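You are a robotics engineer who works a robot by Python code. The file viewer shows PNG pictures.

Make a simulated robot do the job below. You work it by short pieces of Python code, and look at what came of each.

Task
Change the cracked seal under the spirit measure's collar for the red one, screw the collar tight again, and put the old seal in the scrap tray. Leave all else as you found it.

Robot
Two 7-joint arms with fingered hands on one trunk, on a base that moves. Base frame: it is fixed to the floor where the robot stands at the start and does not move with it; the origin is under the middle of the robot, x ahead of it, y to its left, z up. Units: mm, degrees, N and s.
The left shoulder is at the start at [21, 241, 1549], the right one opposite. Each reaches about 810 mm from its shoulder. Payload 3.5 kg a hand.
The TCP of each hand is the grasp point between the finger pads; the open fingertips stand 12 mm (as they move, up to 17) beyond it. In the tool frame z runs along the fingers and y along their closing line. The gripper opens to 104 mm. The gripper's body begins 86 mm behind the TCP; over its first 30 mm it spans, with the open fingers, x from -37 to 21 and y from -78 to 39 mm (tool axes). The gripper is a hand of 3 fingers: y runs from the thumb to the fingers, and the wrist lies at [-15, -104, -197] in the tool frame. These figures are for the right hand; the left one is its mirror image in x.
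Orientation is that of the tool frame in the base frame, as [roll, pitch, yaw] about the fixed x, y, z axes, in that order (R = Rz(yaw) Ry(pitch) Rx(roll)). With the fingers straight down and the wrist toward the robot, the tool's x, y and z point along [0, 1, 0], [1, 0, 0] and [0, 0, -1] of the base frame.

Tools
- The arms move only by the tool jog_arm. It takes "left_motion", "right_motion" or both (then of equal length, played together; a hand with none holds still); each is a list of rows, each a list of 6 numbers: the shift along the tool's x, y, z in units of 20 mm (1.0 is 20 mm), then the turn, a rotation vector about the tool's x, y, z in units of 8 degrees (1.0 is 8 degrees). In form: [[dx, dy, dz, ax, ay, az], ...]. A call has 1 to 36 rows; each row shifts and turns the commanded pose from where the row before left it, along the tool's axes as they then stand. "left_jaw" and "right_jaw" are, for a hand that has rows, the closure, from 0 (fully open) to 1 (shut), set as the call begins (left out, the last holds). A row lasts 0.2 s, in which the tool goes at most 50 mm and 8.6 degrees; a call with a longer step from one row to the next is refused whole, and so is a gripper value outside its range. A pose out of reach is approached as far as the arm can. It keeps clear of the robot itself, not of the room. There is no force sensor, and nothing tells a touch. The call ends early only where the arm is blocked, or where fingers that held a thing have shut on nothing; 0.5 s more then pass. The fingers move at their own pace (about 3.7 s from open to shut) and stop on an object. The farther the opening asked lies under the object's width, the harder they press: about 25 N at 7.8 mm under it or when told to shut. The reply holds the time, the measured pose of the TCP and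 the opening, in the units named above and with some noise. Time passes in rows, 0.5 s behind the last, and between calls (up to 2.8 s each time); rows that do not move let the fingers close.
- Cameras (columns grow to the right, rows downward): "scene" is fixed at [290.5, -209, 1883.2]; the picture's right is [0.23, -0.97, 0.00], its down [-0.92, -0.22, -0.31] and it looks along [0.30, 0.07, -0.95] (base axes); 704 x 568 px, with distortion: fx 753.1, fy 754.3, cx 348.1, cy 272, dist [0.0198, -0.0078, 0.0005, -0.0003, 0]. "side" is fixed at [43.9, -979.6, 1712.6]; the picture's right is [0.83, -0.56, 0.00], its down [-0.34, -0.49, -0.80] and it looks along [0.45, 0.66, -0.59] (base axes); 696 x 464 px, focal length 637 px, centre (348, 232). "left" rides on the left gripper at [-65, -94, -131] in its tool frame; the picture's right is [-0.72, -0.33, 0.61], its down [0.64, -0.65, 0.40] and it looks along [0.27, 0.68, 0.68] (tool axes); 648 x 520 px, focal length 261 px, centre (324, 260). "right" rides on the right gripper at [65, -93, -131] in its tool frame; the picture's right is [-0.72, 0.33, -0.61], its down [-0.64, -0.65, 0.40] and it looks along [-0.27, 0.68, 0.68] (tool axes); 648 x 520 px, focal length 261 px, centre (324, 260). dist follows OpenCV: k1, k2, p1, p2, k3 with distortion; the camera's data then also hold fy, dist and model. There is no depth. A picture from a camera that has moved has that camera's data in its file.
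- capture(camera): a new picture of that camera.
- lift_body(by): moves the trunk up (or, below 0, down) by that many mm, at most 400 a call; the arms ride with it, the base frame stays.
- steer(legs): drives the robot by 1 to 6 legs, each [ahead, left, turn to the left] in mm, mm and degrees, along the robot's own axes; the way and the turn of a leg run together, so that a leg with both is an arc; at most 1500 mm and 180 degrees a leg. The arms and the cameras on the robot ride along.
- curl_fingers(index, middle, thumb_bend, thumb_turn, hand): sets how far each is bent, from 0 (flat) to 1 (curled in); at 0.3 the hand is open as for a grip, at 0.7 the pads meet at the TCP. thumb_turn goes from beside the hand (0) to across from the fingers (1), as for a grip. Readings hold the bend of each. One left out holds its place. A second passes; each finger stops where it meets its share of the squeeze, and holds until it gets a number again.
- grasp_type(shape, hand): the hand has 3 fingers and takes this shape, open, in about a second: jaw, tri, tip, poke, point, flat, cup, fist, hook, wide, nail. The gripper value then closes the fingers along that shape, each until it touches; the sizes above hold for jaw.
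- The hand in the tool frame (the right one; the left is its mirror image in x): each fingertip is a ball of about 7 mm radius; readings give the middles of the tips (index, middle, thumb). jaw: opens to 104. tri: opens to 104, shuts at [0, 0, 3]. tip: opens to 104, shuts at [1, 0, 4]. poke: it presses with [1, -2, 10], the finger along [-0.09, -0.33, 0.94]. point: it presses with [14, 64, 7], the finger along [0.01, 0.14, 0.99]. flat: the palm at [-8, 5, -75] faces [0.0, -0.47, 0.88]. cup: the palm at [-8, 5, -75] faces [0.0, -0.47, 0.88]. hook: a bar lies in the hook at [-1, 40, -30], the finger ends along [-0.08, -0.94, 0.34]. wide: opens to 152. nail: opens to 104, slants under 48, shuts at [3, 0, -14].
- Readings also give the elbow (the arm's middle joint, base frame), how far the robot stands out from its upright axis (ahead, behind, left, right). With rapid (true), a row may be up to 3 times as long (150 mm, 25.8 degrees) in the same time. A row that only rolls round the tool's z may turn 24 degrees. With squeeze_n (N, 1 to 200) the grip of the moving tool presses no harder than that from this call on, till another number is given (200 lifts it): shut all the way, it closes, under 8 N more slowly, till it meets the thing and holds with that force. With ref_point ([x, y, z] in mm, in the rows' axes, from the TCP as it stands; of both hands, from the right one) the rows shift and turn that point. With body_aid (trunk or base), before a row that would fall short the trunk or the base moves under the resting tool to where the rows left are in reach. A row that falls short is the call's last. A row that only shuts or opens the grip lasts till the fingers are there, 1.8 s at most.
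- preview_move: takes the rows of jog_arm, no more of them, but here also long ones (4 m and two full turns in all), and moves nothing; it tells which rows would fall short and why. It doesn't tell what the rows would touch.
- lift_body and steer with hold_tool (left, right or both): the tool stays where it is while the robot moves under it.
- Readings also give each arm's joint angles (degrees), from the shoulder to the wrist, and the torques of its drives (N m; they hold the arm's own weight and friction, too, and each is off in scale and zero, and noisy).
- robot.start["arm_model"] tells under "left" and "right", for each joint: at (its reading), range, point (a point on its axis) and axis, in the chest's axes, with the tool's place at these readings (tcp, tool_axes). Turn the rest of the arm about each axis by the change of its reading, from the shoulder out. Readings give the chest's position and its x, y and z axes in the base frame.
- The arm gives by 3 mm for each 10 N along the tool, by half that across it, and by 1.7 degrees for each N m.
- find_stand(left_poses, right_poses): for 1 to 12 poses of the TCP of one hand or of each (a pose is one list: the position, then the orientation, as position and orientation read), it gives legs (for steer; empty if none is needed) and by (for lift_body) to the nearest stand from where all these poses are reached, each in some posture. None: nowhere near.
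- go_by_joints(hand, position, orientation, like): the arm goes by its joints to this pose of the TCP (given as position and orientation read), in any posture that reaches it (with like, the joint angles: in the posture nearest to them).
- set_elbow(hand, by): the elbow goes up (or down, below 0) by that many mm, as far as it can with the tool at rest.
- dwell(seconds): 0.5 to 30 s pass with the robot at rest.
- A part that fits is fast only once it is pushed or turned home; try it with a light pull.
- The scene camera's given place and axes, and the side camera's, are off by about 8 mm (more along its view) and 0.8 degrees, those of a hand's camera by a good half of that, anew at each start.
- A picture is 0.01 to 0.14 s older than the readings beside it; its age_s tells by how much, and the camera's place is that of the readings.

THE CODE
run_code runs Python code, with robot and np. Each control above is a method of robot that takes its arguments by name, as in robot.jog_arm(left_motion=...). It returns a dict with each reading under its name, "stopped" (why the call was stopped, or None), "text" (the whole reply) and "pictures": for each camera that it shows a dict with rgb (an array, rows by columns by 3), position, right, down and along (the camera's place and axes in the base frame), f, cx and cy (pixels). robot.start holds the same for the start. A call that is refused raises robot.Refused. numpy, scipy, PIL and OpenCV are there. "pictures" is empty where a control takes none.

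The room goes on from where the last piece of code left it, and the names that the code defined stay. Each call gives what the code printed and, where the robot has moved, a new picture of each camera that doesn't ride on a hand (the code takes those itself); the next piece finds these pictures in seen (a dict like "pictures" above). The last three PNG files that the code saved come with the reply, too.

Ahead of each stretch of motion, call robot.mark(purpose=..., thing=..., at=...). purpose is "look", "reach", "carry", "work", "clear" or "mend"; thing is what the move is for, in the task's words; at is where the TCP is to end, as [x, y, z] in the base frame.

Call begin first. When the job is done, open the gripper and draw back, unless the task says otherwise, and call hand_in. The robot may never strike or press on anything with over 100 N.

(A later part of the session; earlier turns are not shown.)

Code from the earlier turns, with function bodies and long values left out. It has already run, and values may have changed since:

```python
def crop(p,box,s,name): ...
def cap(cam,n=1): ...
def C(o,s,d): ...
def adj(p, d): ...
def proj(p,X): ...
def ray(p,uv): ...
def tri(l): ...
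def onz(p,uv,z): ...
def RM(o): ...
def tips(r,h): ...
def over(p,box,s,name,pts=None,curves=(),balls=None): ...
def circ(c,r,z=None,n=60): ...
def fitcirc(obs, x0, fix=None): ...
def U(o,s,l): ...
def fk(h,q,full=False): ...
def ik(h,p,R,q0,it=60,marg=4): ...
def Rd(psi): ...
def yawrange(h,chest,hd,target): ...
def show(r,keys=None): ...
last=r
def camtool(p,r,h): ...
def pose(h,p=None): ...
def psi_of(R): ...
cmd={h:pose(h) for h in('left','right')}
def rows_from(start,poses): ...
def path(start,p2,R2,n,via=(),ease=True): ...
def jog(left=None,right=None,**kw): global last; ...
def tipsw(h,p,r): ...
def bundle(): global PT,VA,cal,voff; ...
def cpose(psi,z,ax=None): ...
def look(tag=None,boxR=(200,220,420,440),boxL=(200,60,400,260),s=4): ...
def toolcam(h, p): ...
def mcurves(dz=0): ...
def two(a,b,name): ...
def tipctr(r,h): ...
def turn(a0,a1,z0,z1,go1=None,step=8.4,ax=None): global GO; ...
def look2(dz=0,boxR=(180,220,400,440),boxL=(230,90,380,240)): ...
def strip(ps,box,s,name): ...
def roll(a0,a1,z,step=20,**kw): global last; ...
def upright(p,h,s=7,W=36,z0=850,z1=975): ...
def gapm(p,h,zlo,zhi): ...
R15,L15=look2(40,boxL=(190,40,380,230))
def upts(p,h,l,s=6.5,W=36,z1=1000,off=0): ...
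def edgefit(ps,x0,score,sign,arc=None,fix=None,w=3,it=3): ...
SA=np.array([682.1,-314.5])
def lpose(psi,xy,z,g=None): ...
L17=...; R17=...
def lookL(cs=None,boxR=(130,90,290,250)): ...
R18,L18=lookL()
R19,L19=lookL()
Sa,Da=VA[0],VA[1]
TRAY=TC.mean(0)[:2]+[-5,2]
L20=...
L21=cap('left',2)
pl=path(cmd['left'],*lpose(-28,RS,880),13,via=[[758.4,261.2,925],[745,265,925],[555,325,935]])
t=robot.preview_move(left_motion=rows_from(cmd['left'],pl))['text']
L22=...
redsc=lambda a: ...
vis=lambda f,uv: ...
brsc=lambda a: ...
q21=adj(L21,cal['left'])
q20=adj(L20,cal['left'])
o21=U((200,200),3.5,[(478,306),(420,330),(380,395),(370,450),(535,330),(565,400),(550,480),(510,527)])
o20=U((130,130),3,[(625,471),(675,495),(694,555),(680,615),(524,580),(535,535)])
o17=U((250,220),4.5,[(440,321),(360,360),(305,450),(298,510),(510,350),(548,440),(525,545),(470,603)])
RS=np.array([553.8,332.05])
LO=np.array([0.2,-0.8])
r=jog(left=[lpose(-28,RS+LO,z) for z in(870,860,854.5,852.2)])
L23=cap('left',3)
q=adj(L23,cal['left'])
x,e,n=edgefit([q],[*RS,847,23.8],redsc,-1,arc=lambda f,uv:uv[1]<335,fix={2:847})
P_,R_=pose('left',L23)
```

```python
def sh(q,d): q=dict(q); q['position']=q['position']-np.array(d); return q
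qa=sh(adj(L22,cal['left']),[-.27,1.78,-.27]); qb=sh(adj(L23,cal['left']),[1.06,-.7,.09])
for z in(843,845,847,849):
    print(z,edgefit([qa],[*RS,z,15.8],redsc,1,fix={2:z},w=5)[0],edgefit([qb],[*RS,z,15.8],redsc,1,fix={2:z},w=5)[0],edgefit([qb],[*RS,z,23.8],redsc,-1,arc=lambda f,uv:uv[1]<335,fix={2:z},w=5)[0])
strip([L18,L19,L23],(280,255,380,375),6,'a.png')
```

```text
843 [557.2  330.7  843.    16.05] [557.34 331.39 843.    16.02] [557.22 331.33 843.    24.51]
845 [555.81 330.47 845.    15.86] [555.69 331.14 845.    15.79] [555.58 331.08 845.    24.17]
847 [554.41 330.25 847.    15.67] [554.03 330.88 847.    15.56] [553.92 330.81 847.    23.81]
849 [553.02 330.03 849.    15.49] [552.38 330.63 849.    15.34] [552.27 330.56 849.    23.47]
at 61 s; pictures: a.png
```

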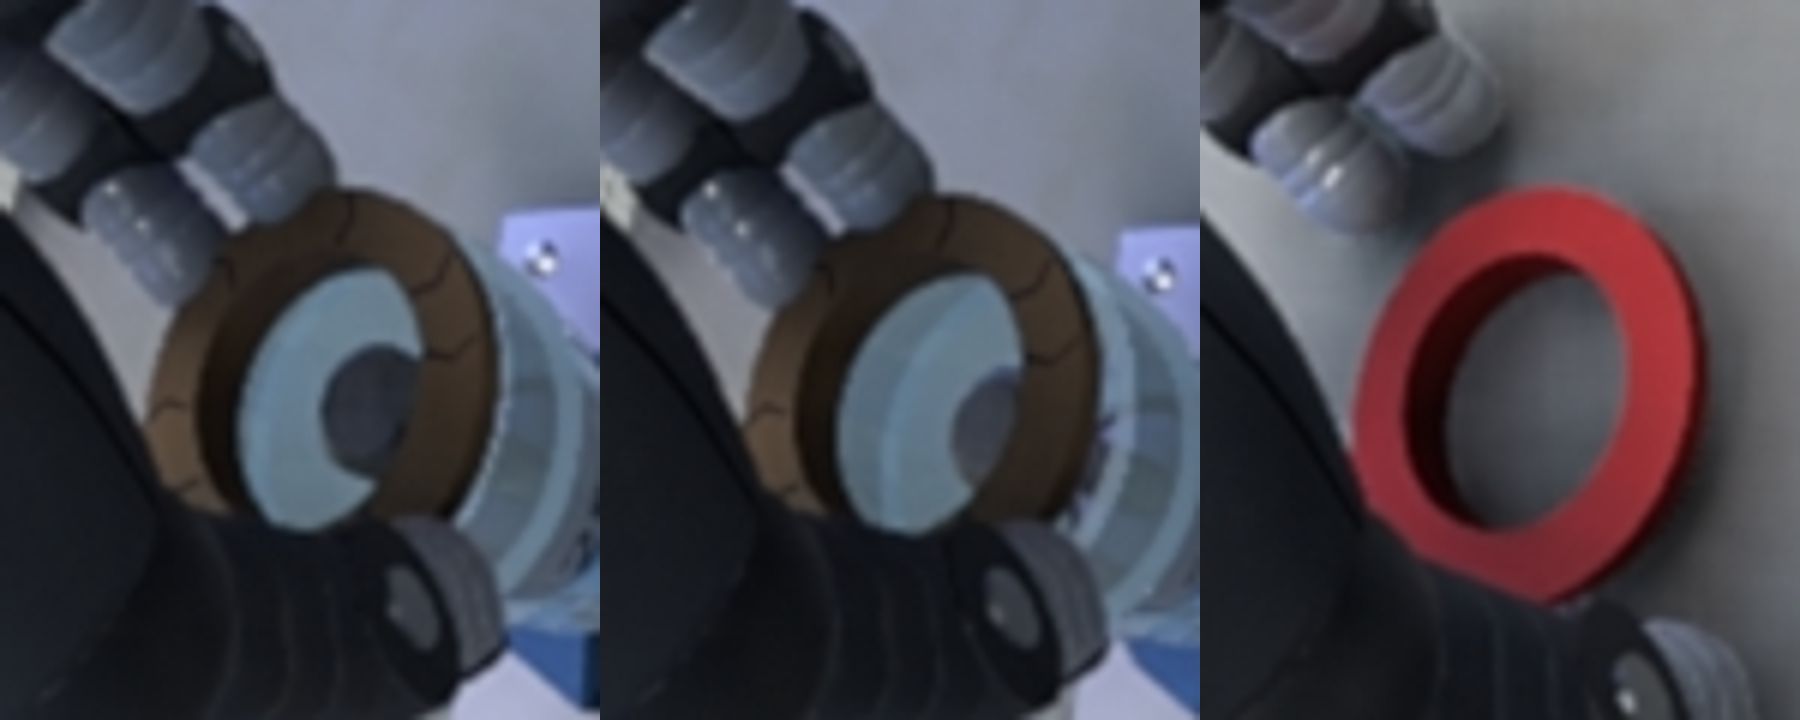

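```python
r=jog(left=[lpose(-28,RS+LO,851.4)]*6,left_jaw=1.0,squeeze_n=8)
L24=cap('left',3); print(tipctr(r,'left'))
if 36<r['left_finger_gap']<43:
    robot.mark(purpose='carry',thing="red seal onto the spirit measure's glass",at=lpose(-48,SA,956)[0].tolist())
    r=jog(left=[lpose(-28,RS+LO,z) for z in(855,862,872)])
L25=cap('left',3)
strip([L20,L24,L25],(280,255,380,375),6,'a.png')
```

```text
left t 63.5 pos [554.13 327.46 852.03] psi -27.97 err [ 1.42 -0.73  0.63] rot err [-0.11 -0.08  0.03] gap 39.8 
  tips [[-5.9, 25.9, 4.1], [11.2, 25.3, 3.6], [-0.9, -30.9, 3.5]] q [-8.1, 75.6, -42.0, 85.6, 148.8, -12.1, -91.9] tau [2.97, 10.58, 3.28, 1.37, 0.08, -0.23, 0.03] chest [277.7, -141.9, 1369.6]
(array([ 1.68, -2.05]), np.float64(28.962278153638707))
left t 64.6 pos [552.28 326.79 872.91] psi -28.03 err [-0.43 -1.41  0.91] rot err [-0.04 -0.01 -0.03] gap 39.5 
  tips [[-5.9, 25.9, 4.1], [11.2, 25.3, 3.6], [-0.9, -30.9, 3.5]] q [-15.0, 79.1, -35.1, 90.2, 145.6, -11.2, -86.7] tau [3.19, 11.72, 4.43, 1.51, 0.2, 0.06, 0.01] chest [278.2, -140.8, 1369.3]
at 65 s; pictures: scene, side, a.png
```

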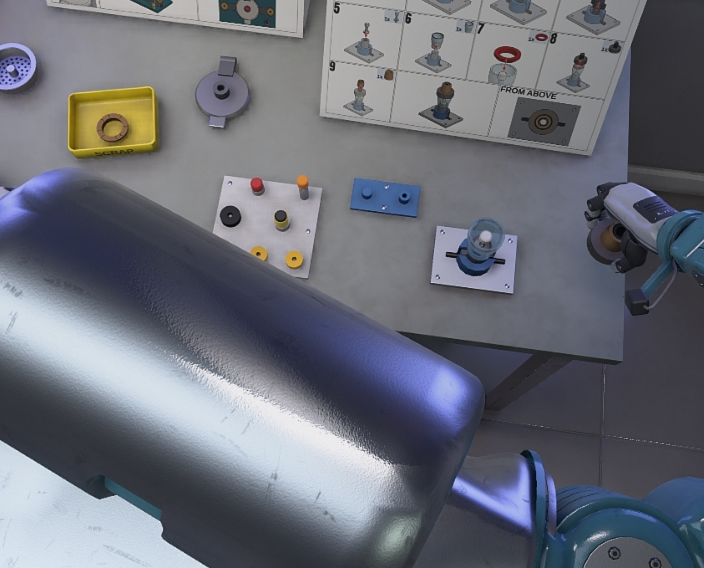

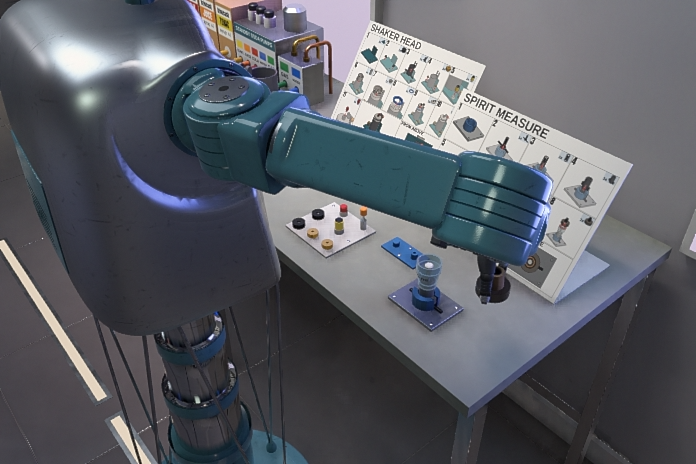

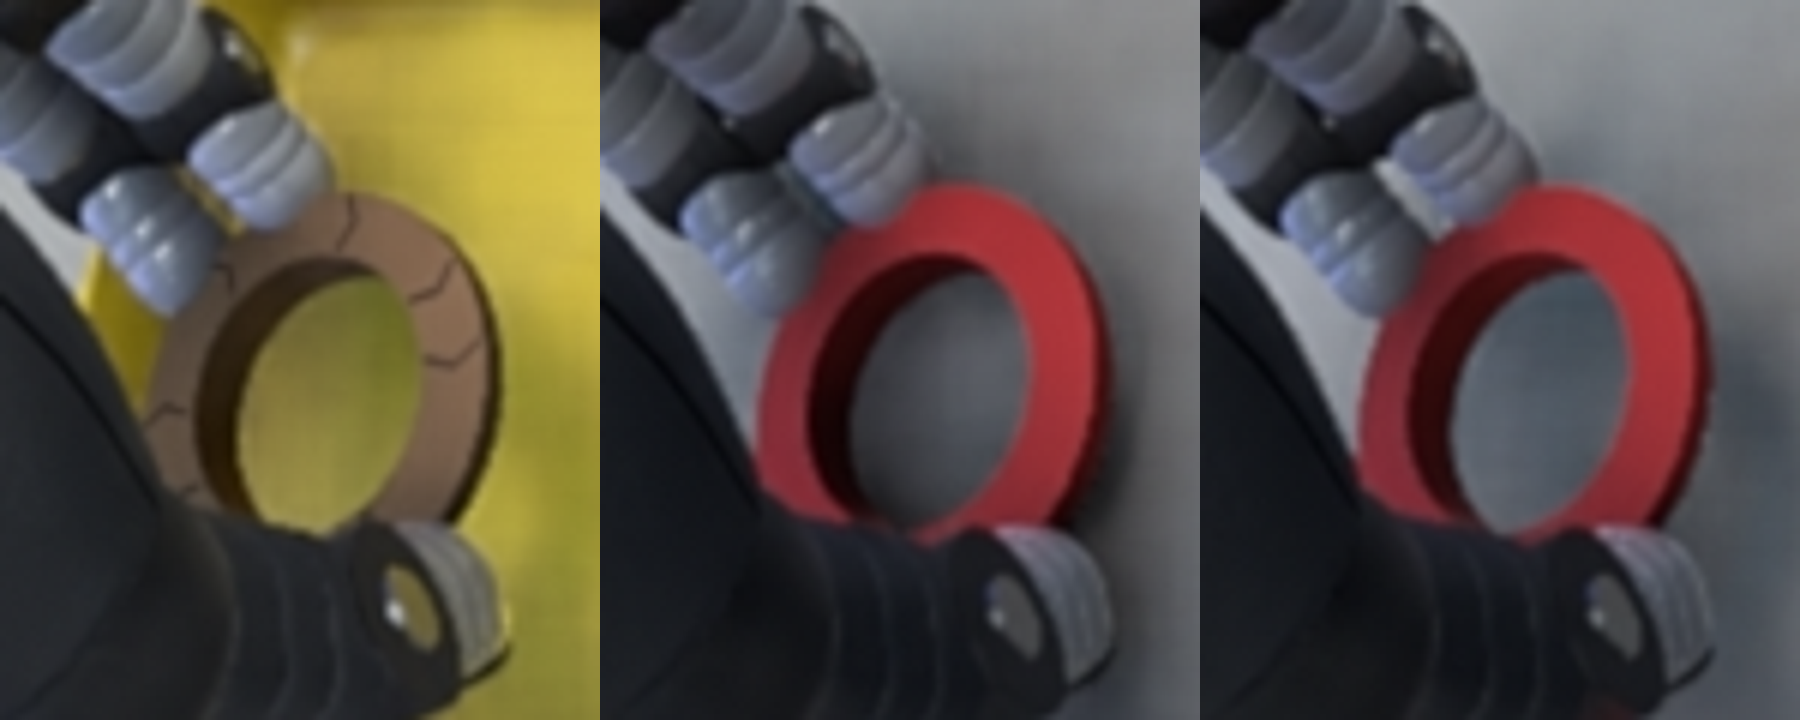

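```python
PL=np.array([680.4,-316.1])
pl=path(cmd['left'],np.r_[PL,964.5],Rd(-48),22,via=[[580,310,985],[680,0,990],[680,-312,1025]])
print(np.array([p for p,_ in pl]))
t=robot.preview_move(left_motion=rows_from(cmd['left'],pl+[(np.r_[PL,953],Rd(-48))]))['text']; print(t)
if t.startswith('every'):
    robot.mark(purpose='carry',thing="red seal onto the spirit measure's glass",at=[*PL,956])
    r=jog(left=pl)
    R26,L26=lookL([circ(SA,24,947)])
    strip([R19,R26],(160,120,280,240),7.5,'b.png'); strip([L19,L26],(280,260,440,400),6,'c.png')
```

```text
[[ 555.86  325.11  883.39]
 [ 563.9   311.76  904.29]
 [ 575.17  285.81  924.64]
 [ 585.89  255.95  939.25]
 [ 595.87  224.38  950.4 ]
 [ 605.16  191.88  959.31]
 [ 613.8   158.81  966.63]
 [ 621.87  125.36  972.77]
 [ 629.39   91.63  977.99]
 [ 636.4    57.68  982.46]
 [ 642.91   23.55  986.27]
 [ 648.95  -10.73  989.51]
 [ 654.52  -45.14  992.19]
 [ 659.62  -79.65  994.34]
 [ 664.25 -114.26  995.9 ]
 [ 668.4  -148.96  996.81]
 [ 672.05 -183.72  996.9 ]
 [ 675.16 -218.52  995.87]
 [ 677.69 -253.26  993.07]
 [ 679.52 -287.55  986.73]
 [ 680.28 -310.82  975.22]
 [ 680.4  -316.1   964.5 ]]
every row is in reach
left fingertips at the last pose, as now bent (base frame): [[694.0, -339.0, 949.0], [706.0, -327.0, 949.0], [660.0, -294.0, 950.0]]
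left t 69.7 pos [ 679.37 -318.29  965.06] psi -48.01 err [-1.03 -2.19  0.56] rot err [-0.31 -0.06 -0.01] gap 39.0 
  tips [[-5.9, 25.9, 4.1], [11.2, 25.3, 3.6], [-0.9, -30.9, 3.5]] q [51.9, -7.3, -79.9, 70.9, 29.0, -57.0, 32.1] tau [11.05, -4.73, 4.83, 4.47, -0.27, 0.53, 0.08] chest [277.7, -141.1, 1370.2]
[[ 692.31 -341.51  961.1 ]
 [ 704.62 -329.62  961.55]
 [ 658.03 -295.94  961.42]] (array([ 1.68, -2.05]), np.float64(28.962278153638707))
at 70 s; pictures: scene, side, a.png, b.png, c.png
```

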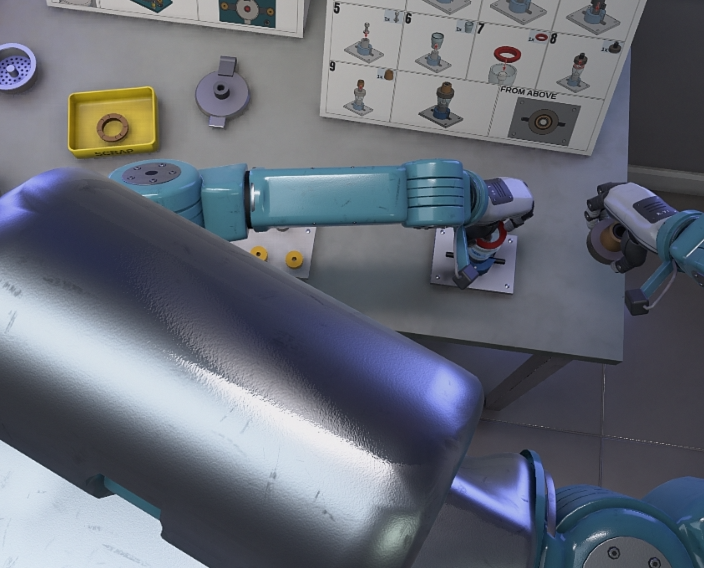

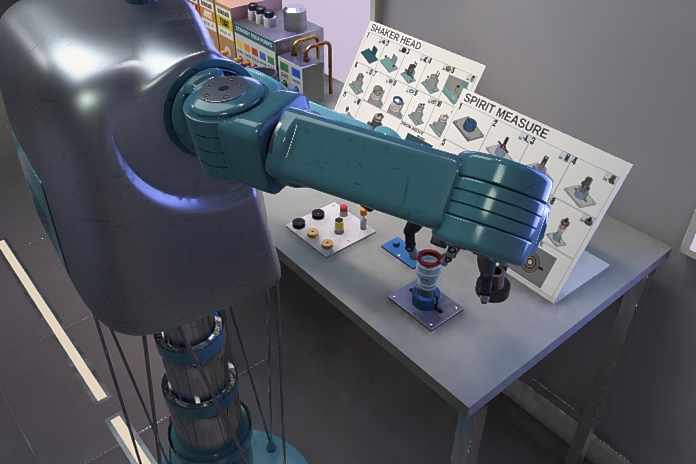

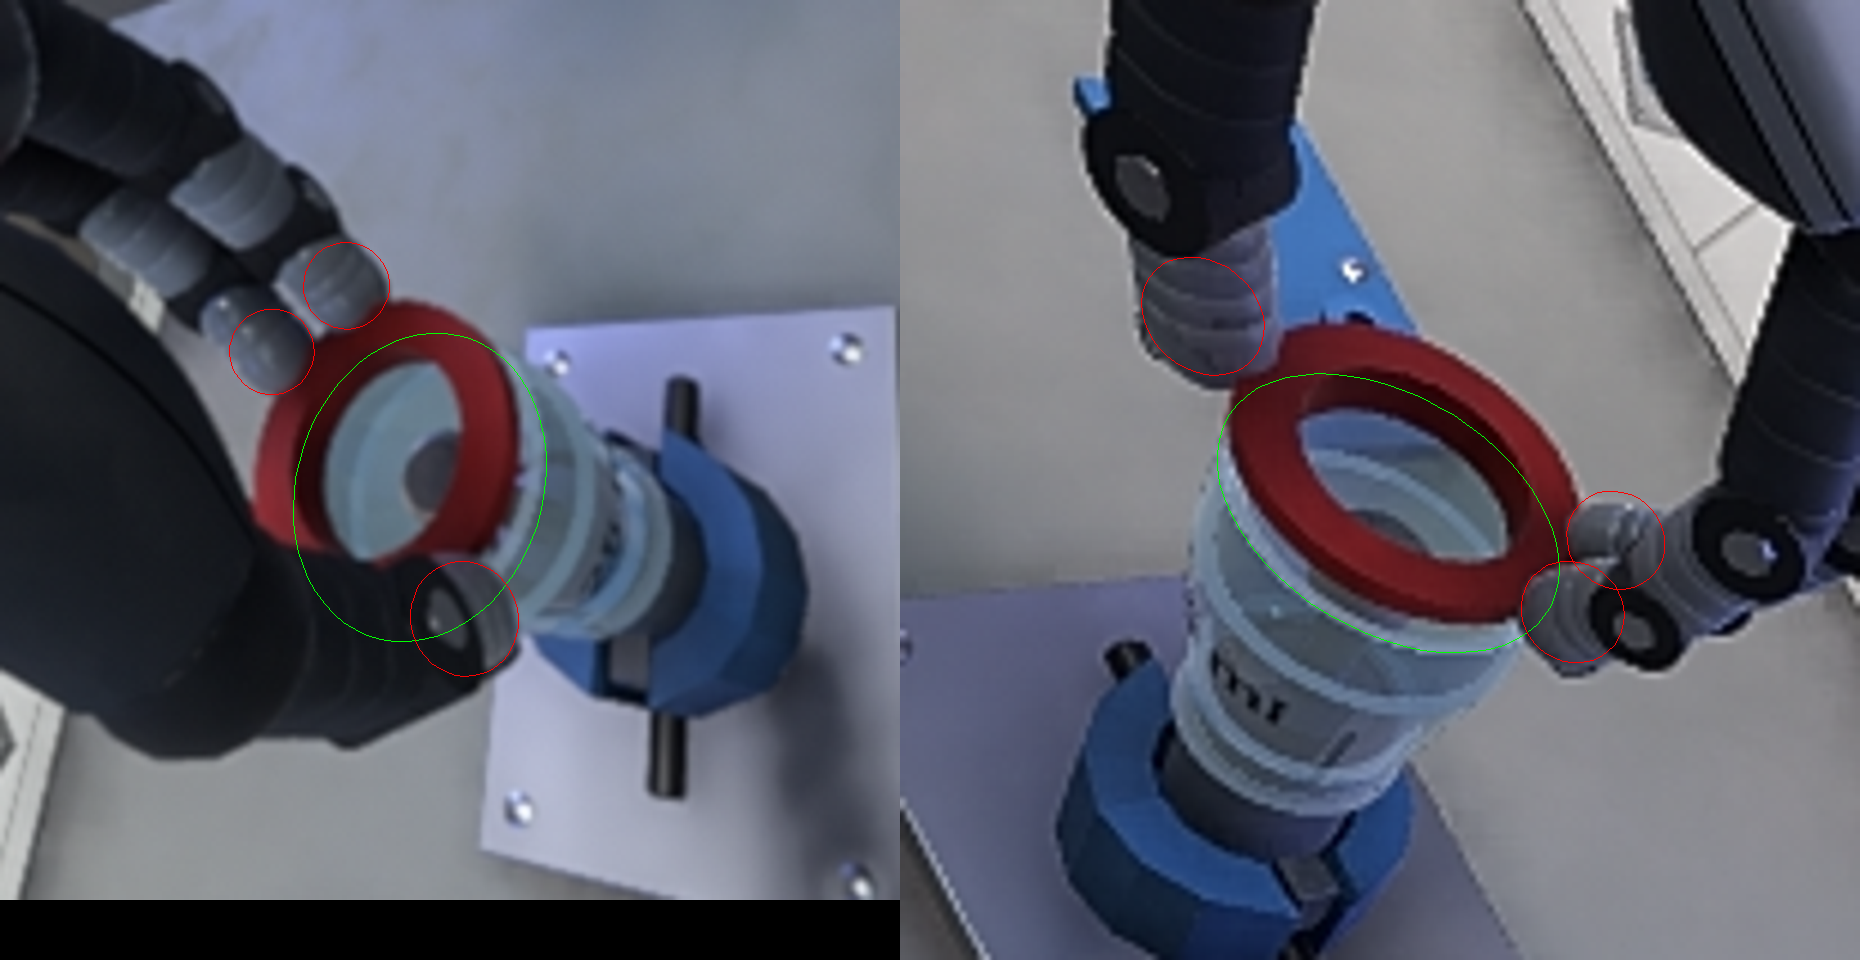

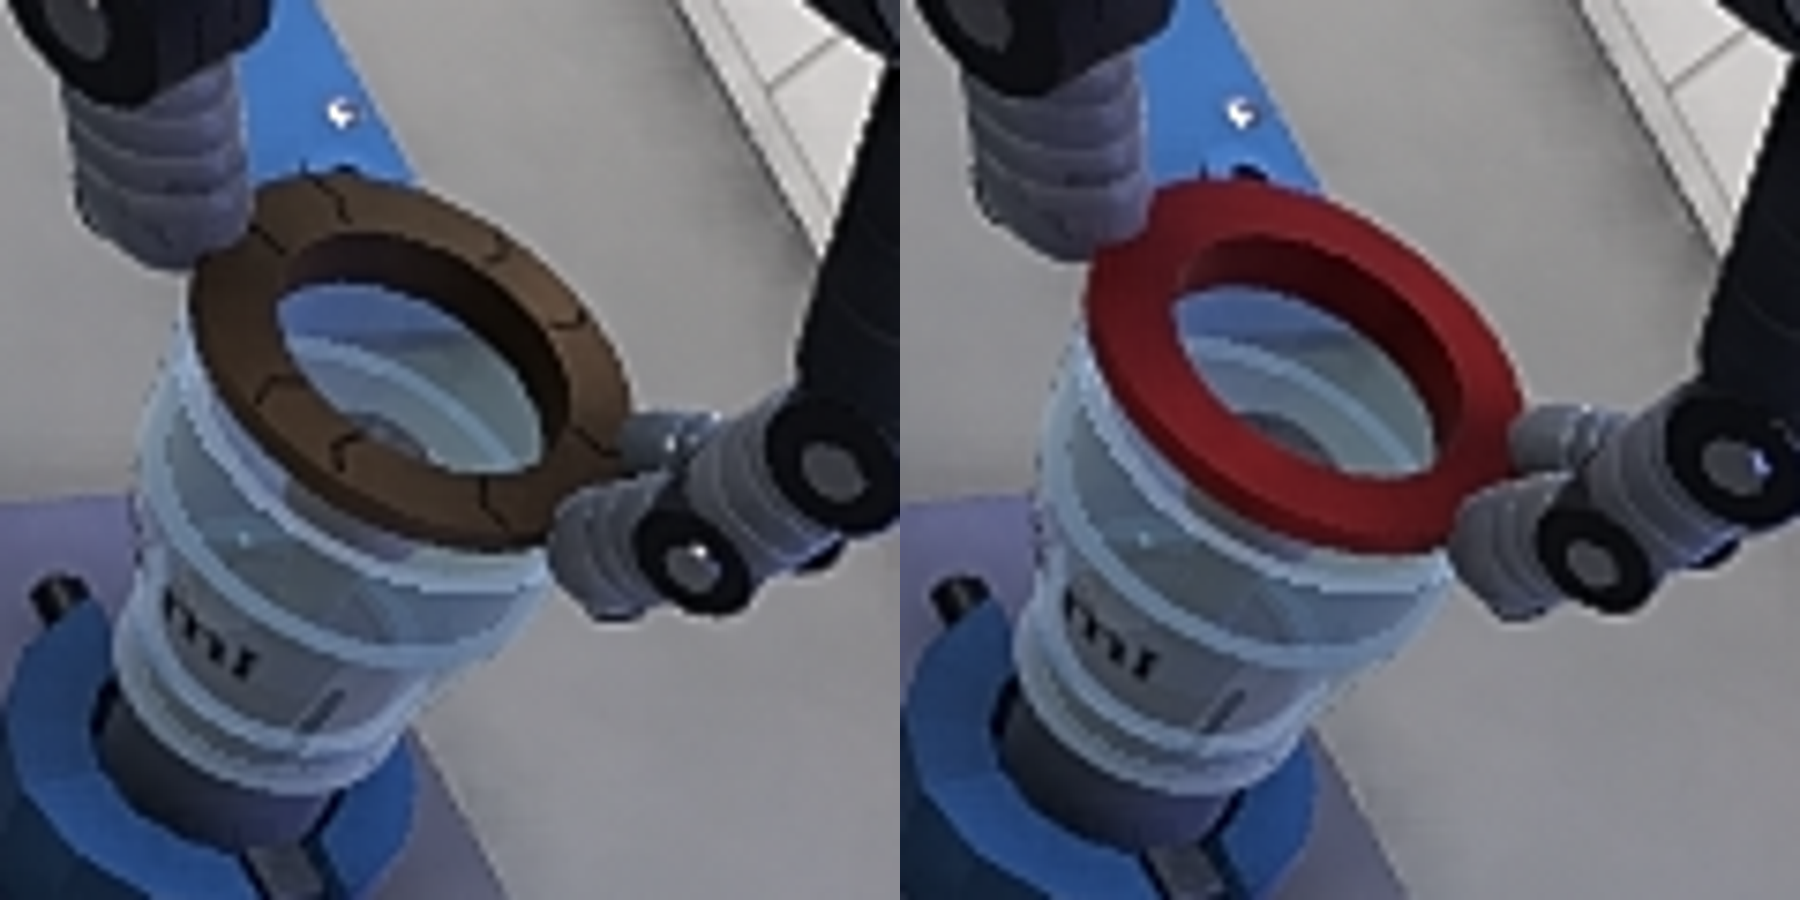

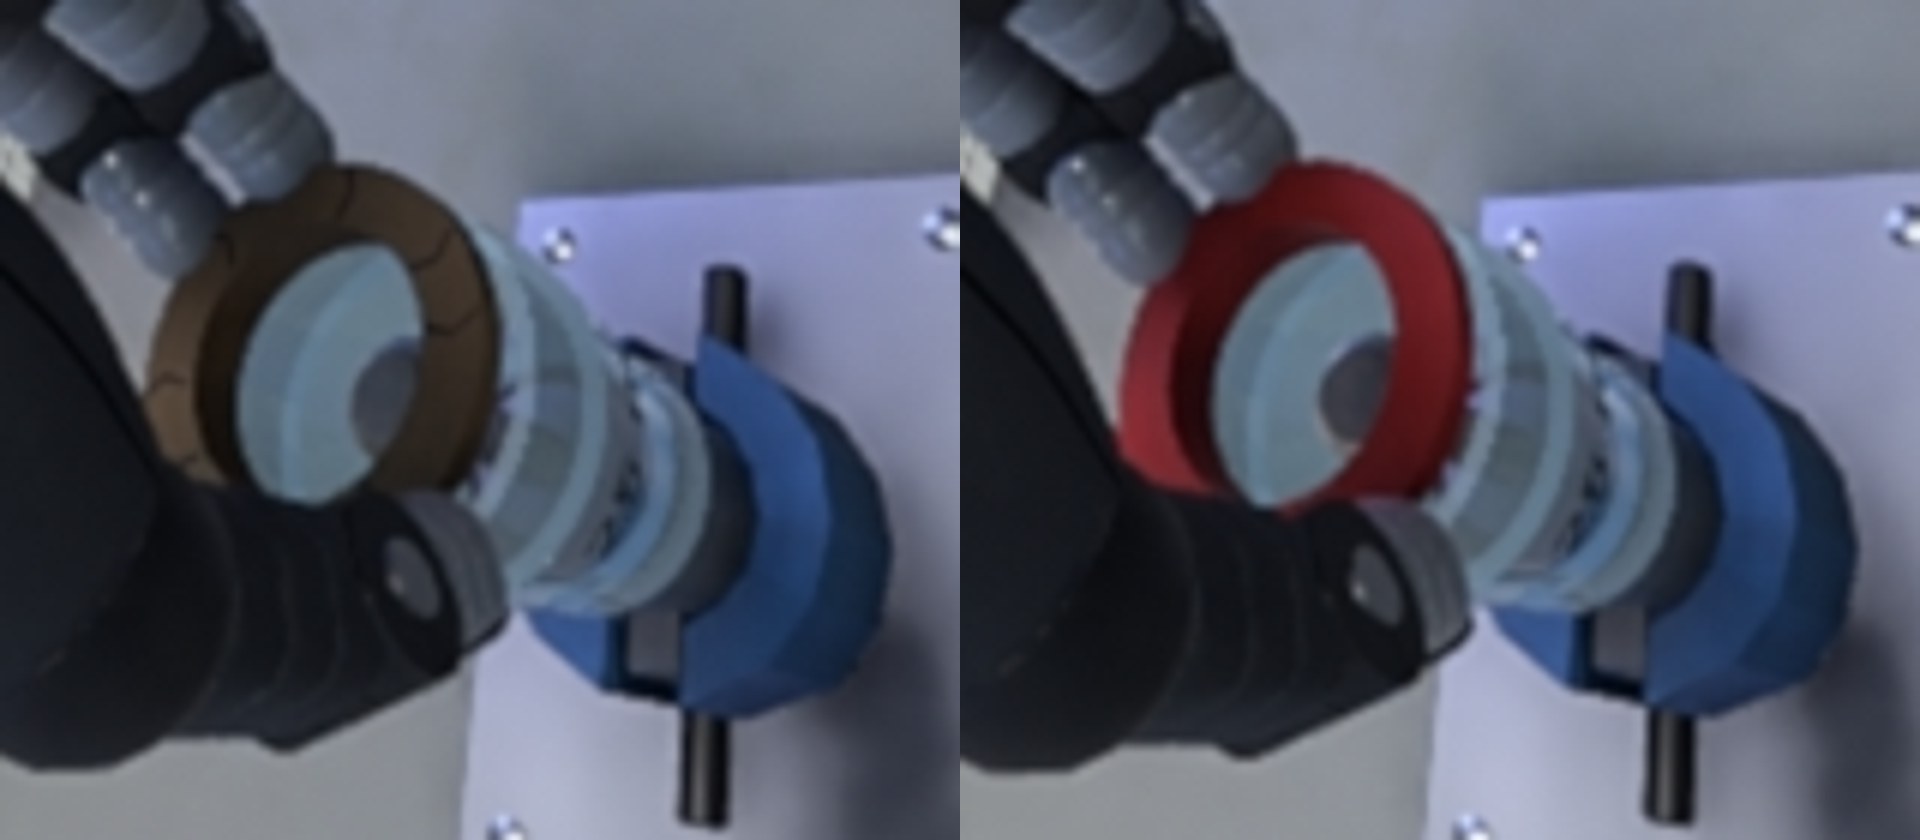

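```python
PL=PL+[0.3,0]
r=jog(left=[(np.r_[PL,z],Rd(-48)) for z in(962,959.5,957.5,956.2,955.3)])
R27=cap('right',3); L27=cap('left',3)
strip([R17,R18,R27],(170,130,270,230),6.5,'b.png'); strip([L18,L27],(280,260,440,400),6,'c.png')
```

```text
left t 70.9 pos [ 681.76 -316.26  957.61] psi -48.00 err [ 1.06 -0.16  2.31] rot err [-0.26 -0.1   0.  ] gap 38.8 
  tips [[-5.9, 25.9, 4.1], [11.2, 25.3, 3.6], [-0.9, -30.9, 3.5]] q [56.3, -6.9, -87.1, 69.7, 32.6, -52.9, 37.6] tau [10.48, -3.61, 4.41, 3.48, -0.16, 0.13, 0.05] chest [277.7, -141.1, 1370.0]
at 71 s; pictures: scene, side, b.png, c.png
```

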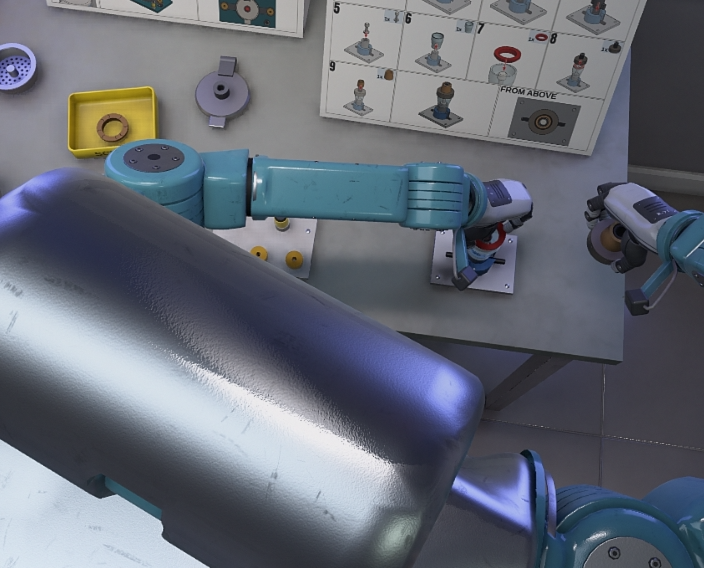

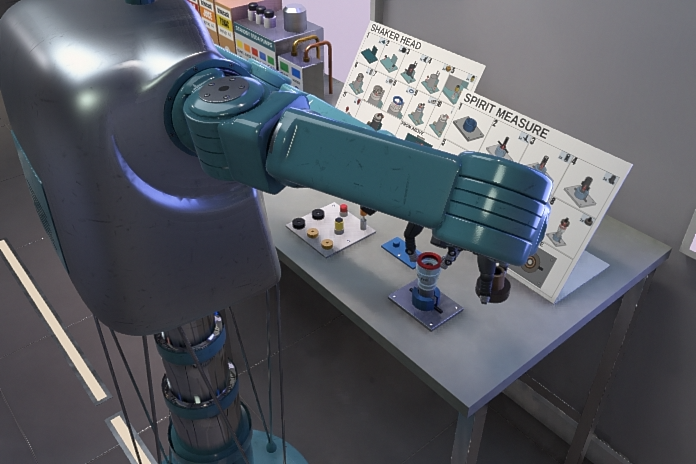

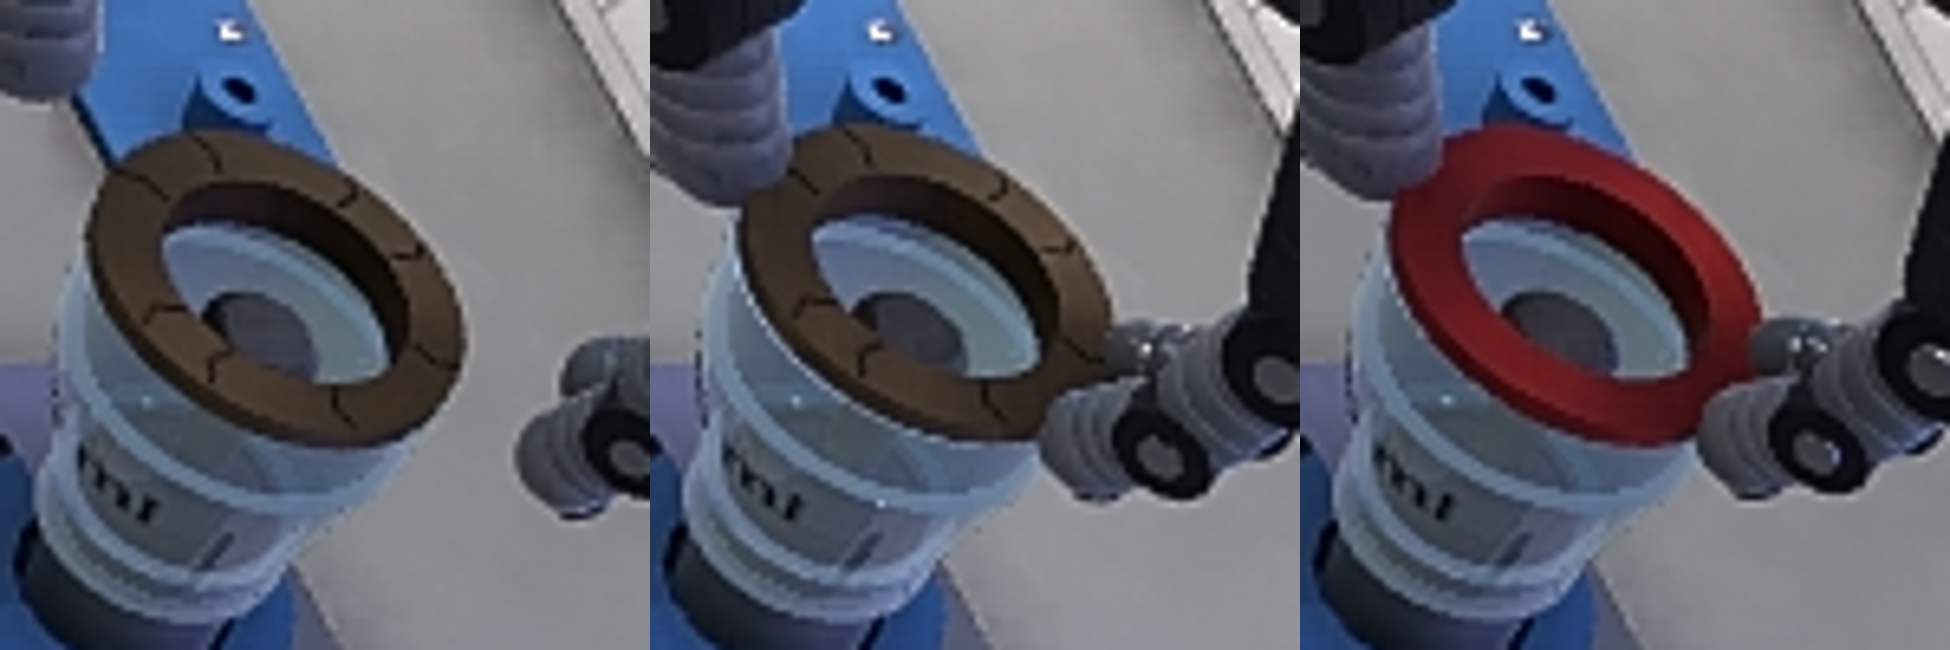

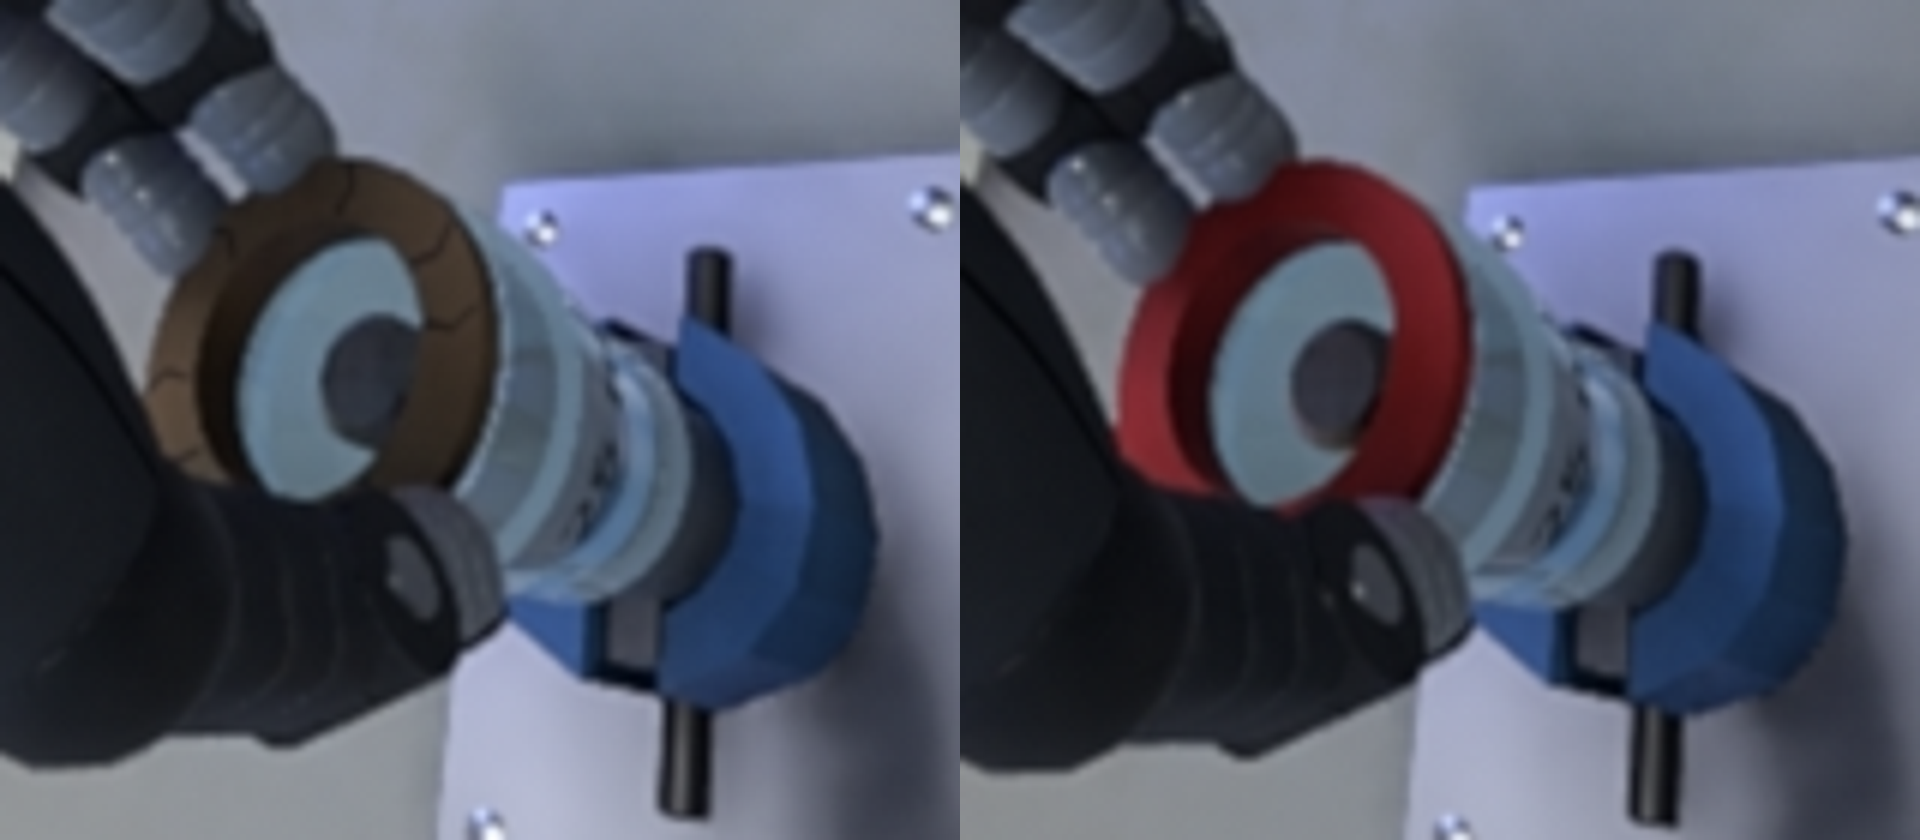

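```python
robot.mark(purpose='clear',thing='red seal',at=[554.3,-135,943.4])
r=jog(left=[cmd['left']],left_jaw=0.4)
R28=cap('right',3); L28=cap('left',3)
strip([R17,R28],(170,130,270,230),9,'b.png')
# collar in the right hand
tq=toolcam('right',R28); g=Rd(0)@np.array([-6,-2.3,0])
cs=[circ(g,28,3.6),circ(g,28,-14),circ(g,13,31.5),circ(g,15.5,3.6)]
two(over(toolcam('right',R15),(260,250,390,380),7,None,None,cs),over(tq,(260,250,390,380),7,None,None,cs),'a.png')
print(r['right_fingertips'],r['right_finger_gap'])
```

```text
left t 72.3 pos [ 681.94 -316.1   956.12] psi -47.89 err [ 1.24 -0.    0.82] rot err [-0.2  -0.07  0.11] gap 62.4 
  tips [[-5.6, 38.6, 3.7], [11.0, 38.4, 4.0], [0.0, -39.1, 3.0]] q [56.2, -7.0, -87.1, 69.5, 32.6, -52.9, 37.5] tau [11.25, -4.18, 4.86, 3.68, -0.26, 0.52, 0.05] chest [277.8, -141.1, 1370.0]
[[5.4, 27.7, 4.2], [-10.7, 29.0, 2.7], [0.1, -34.5, 3.7]] 42.0
at 72 s; pictures: scene, side, b.png, a.png
```

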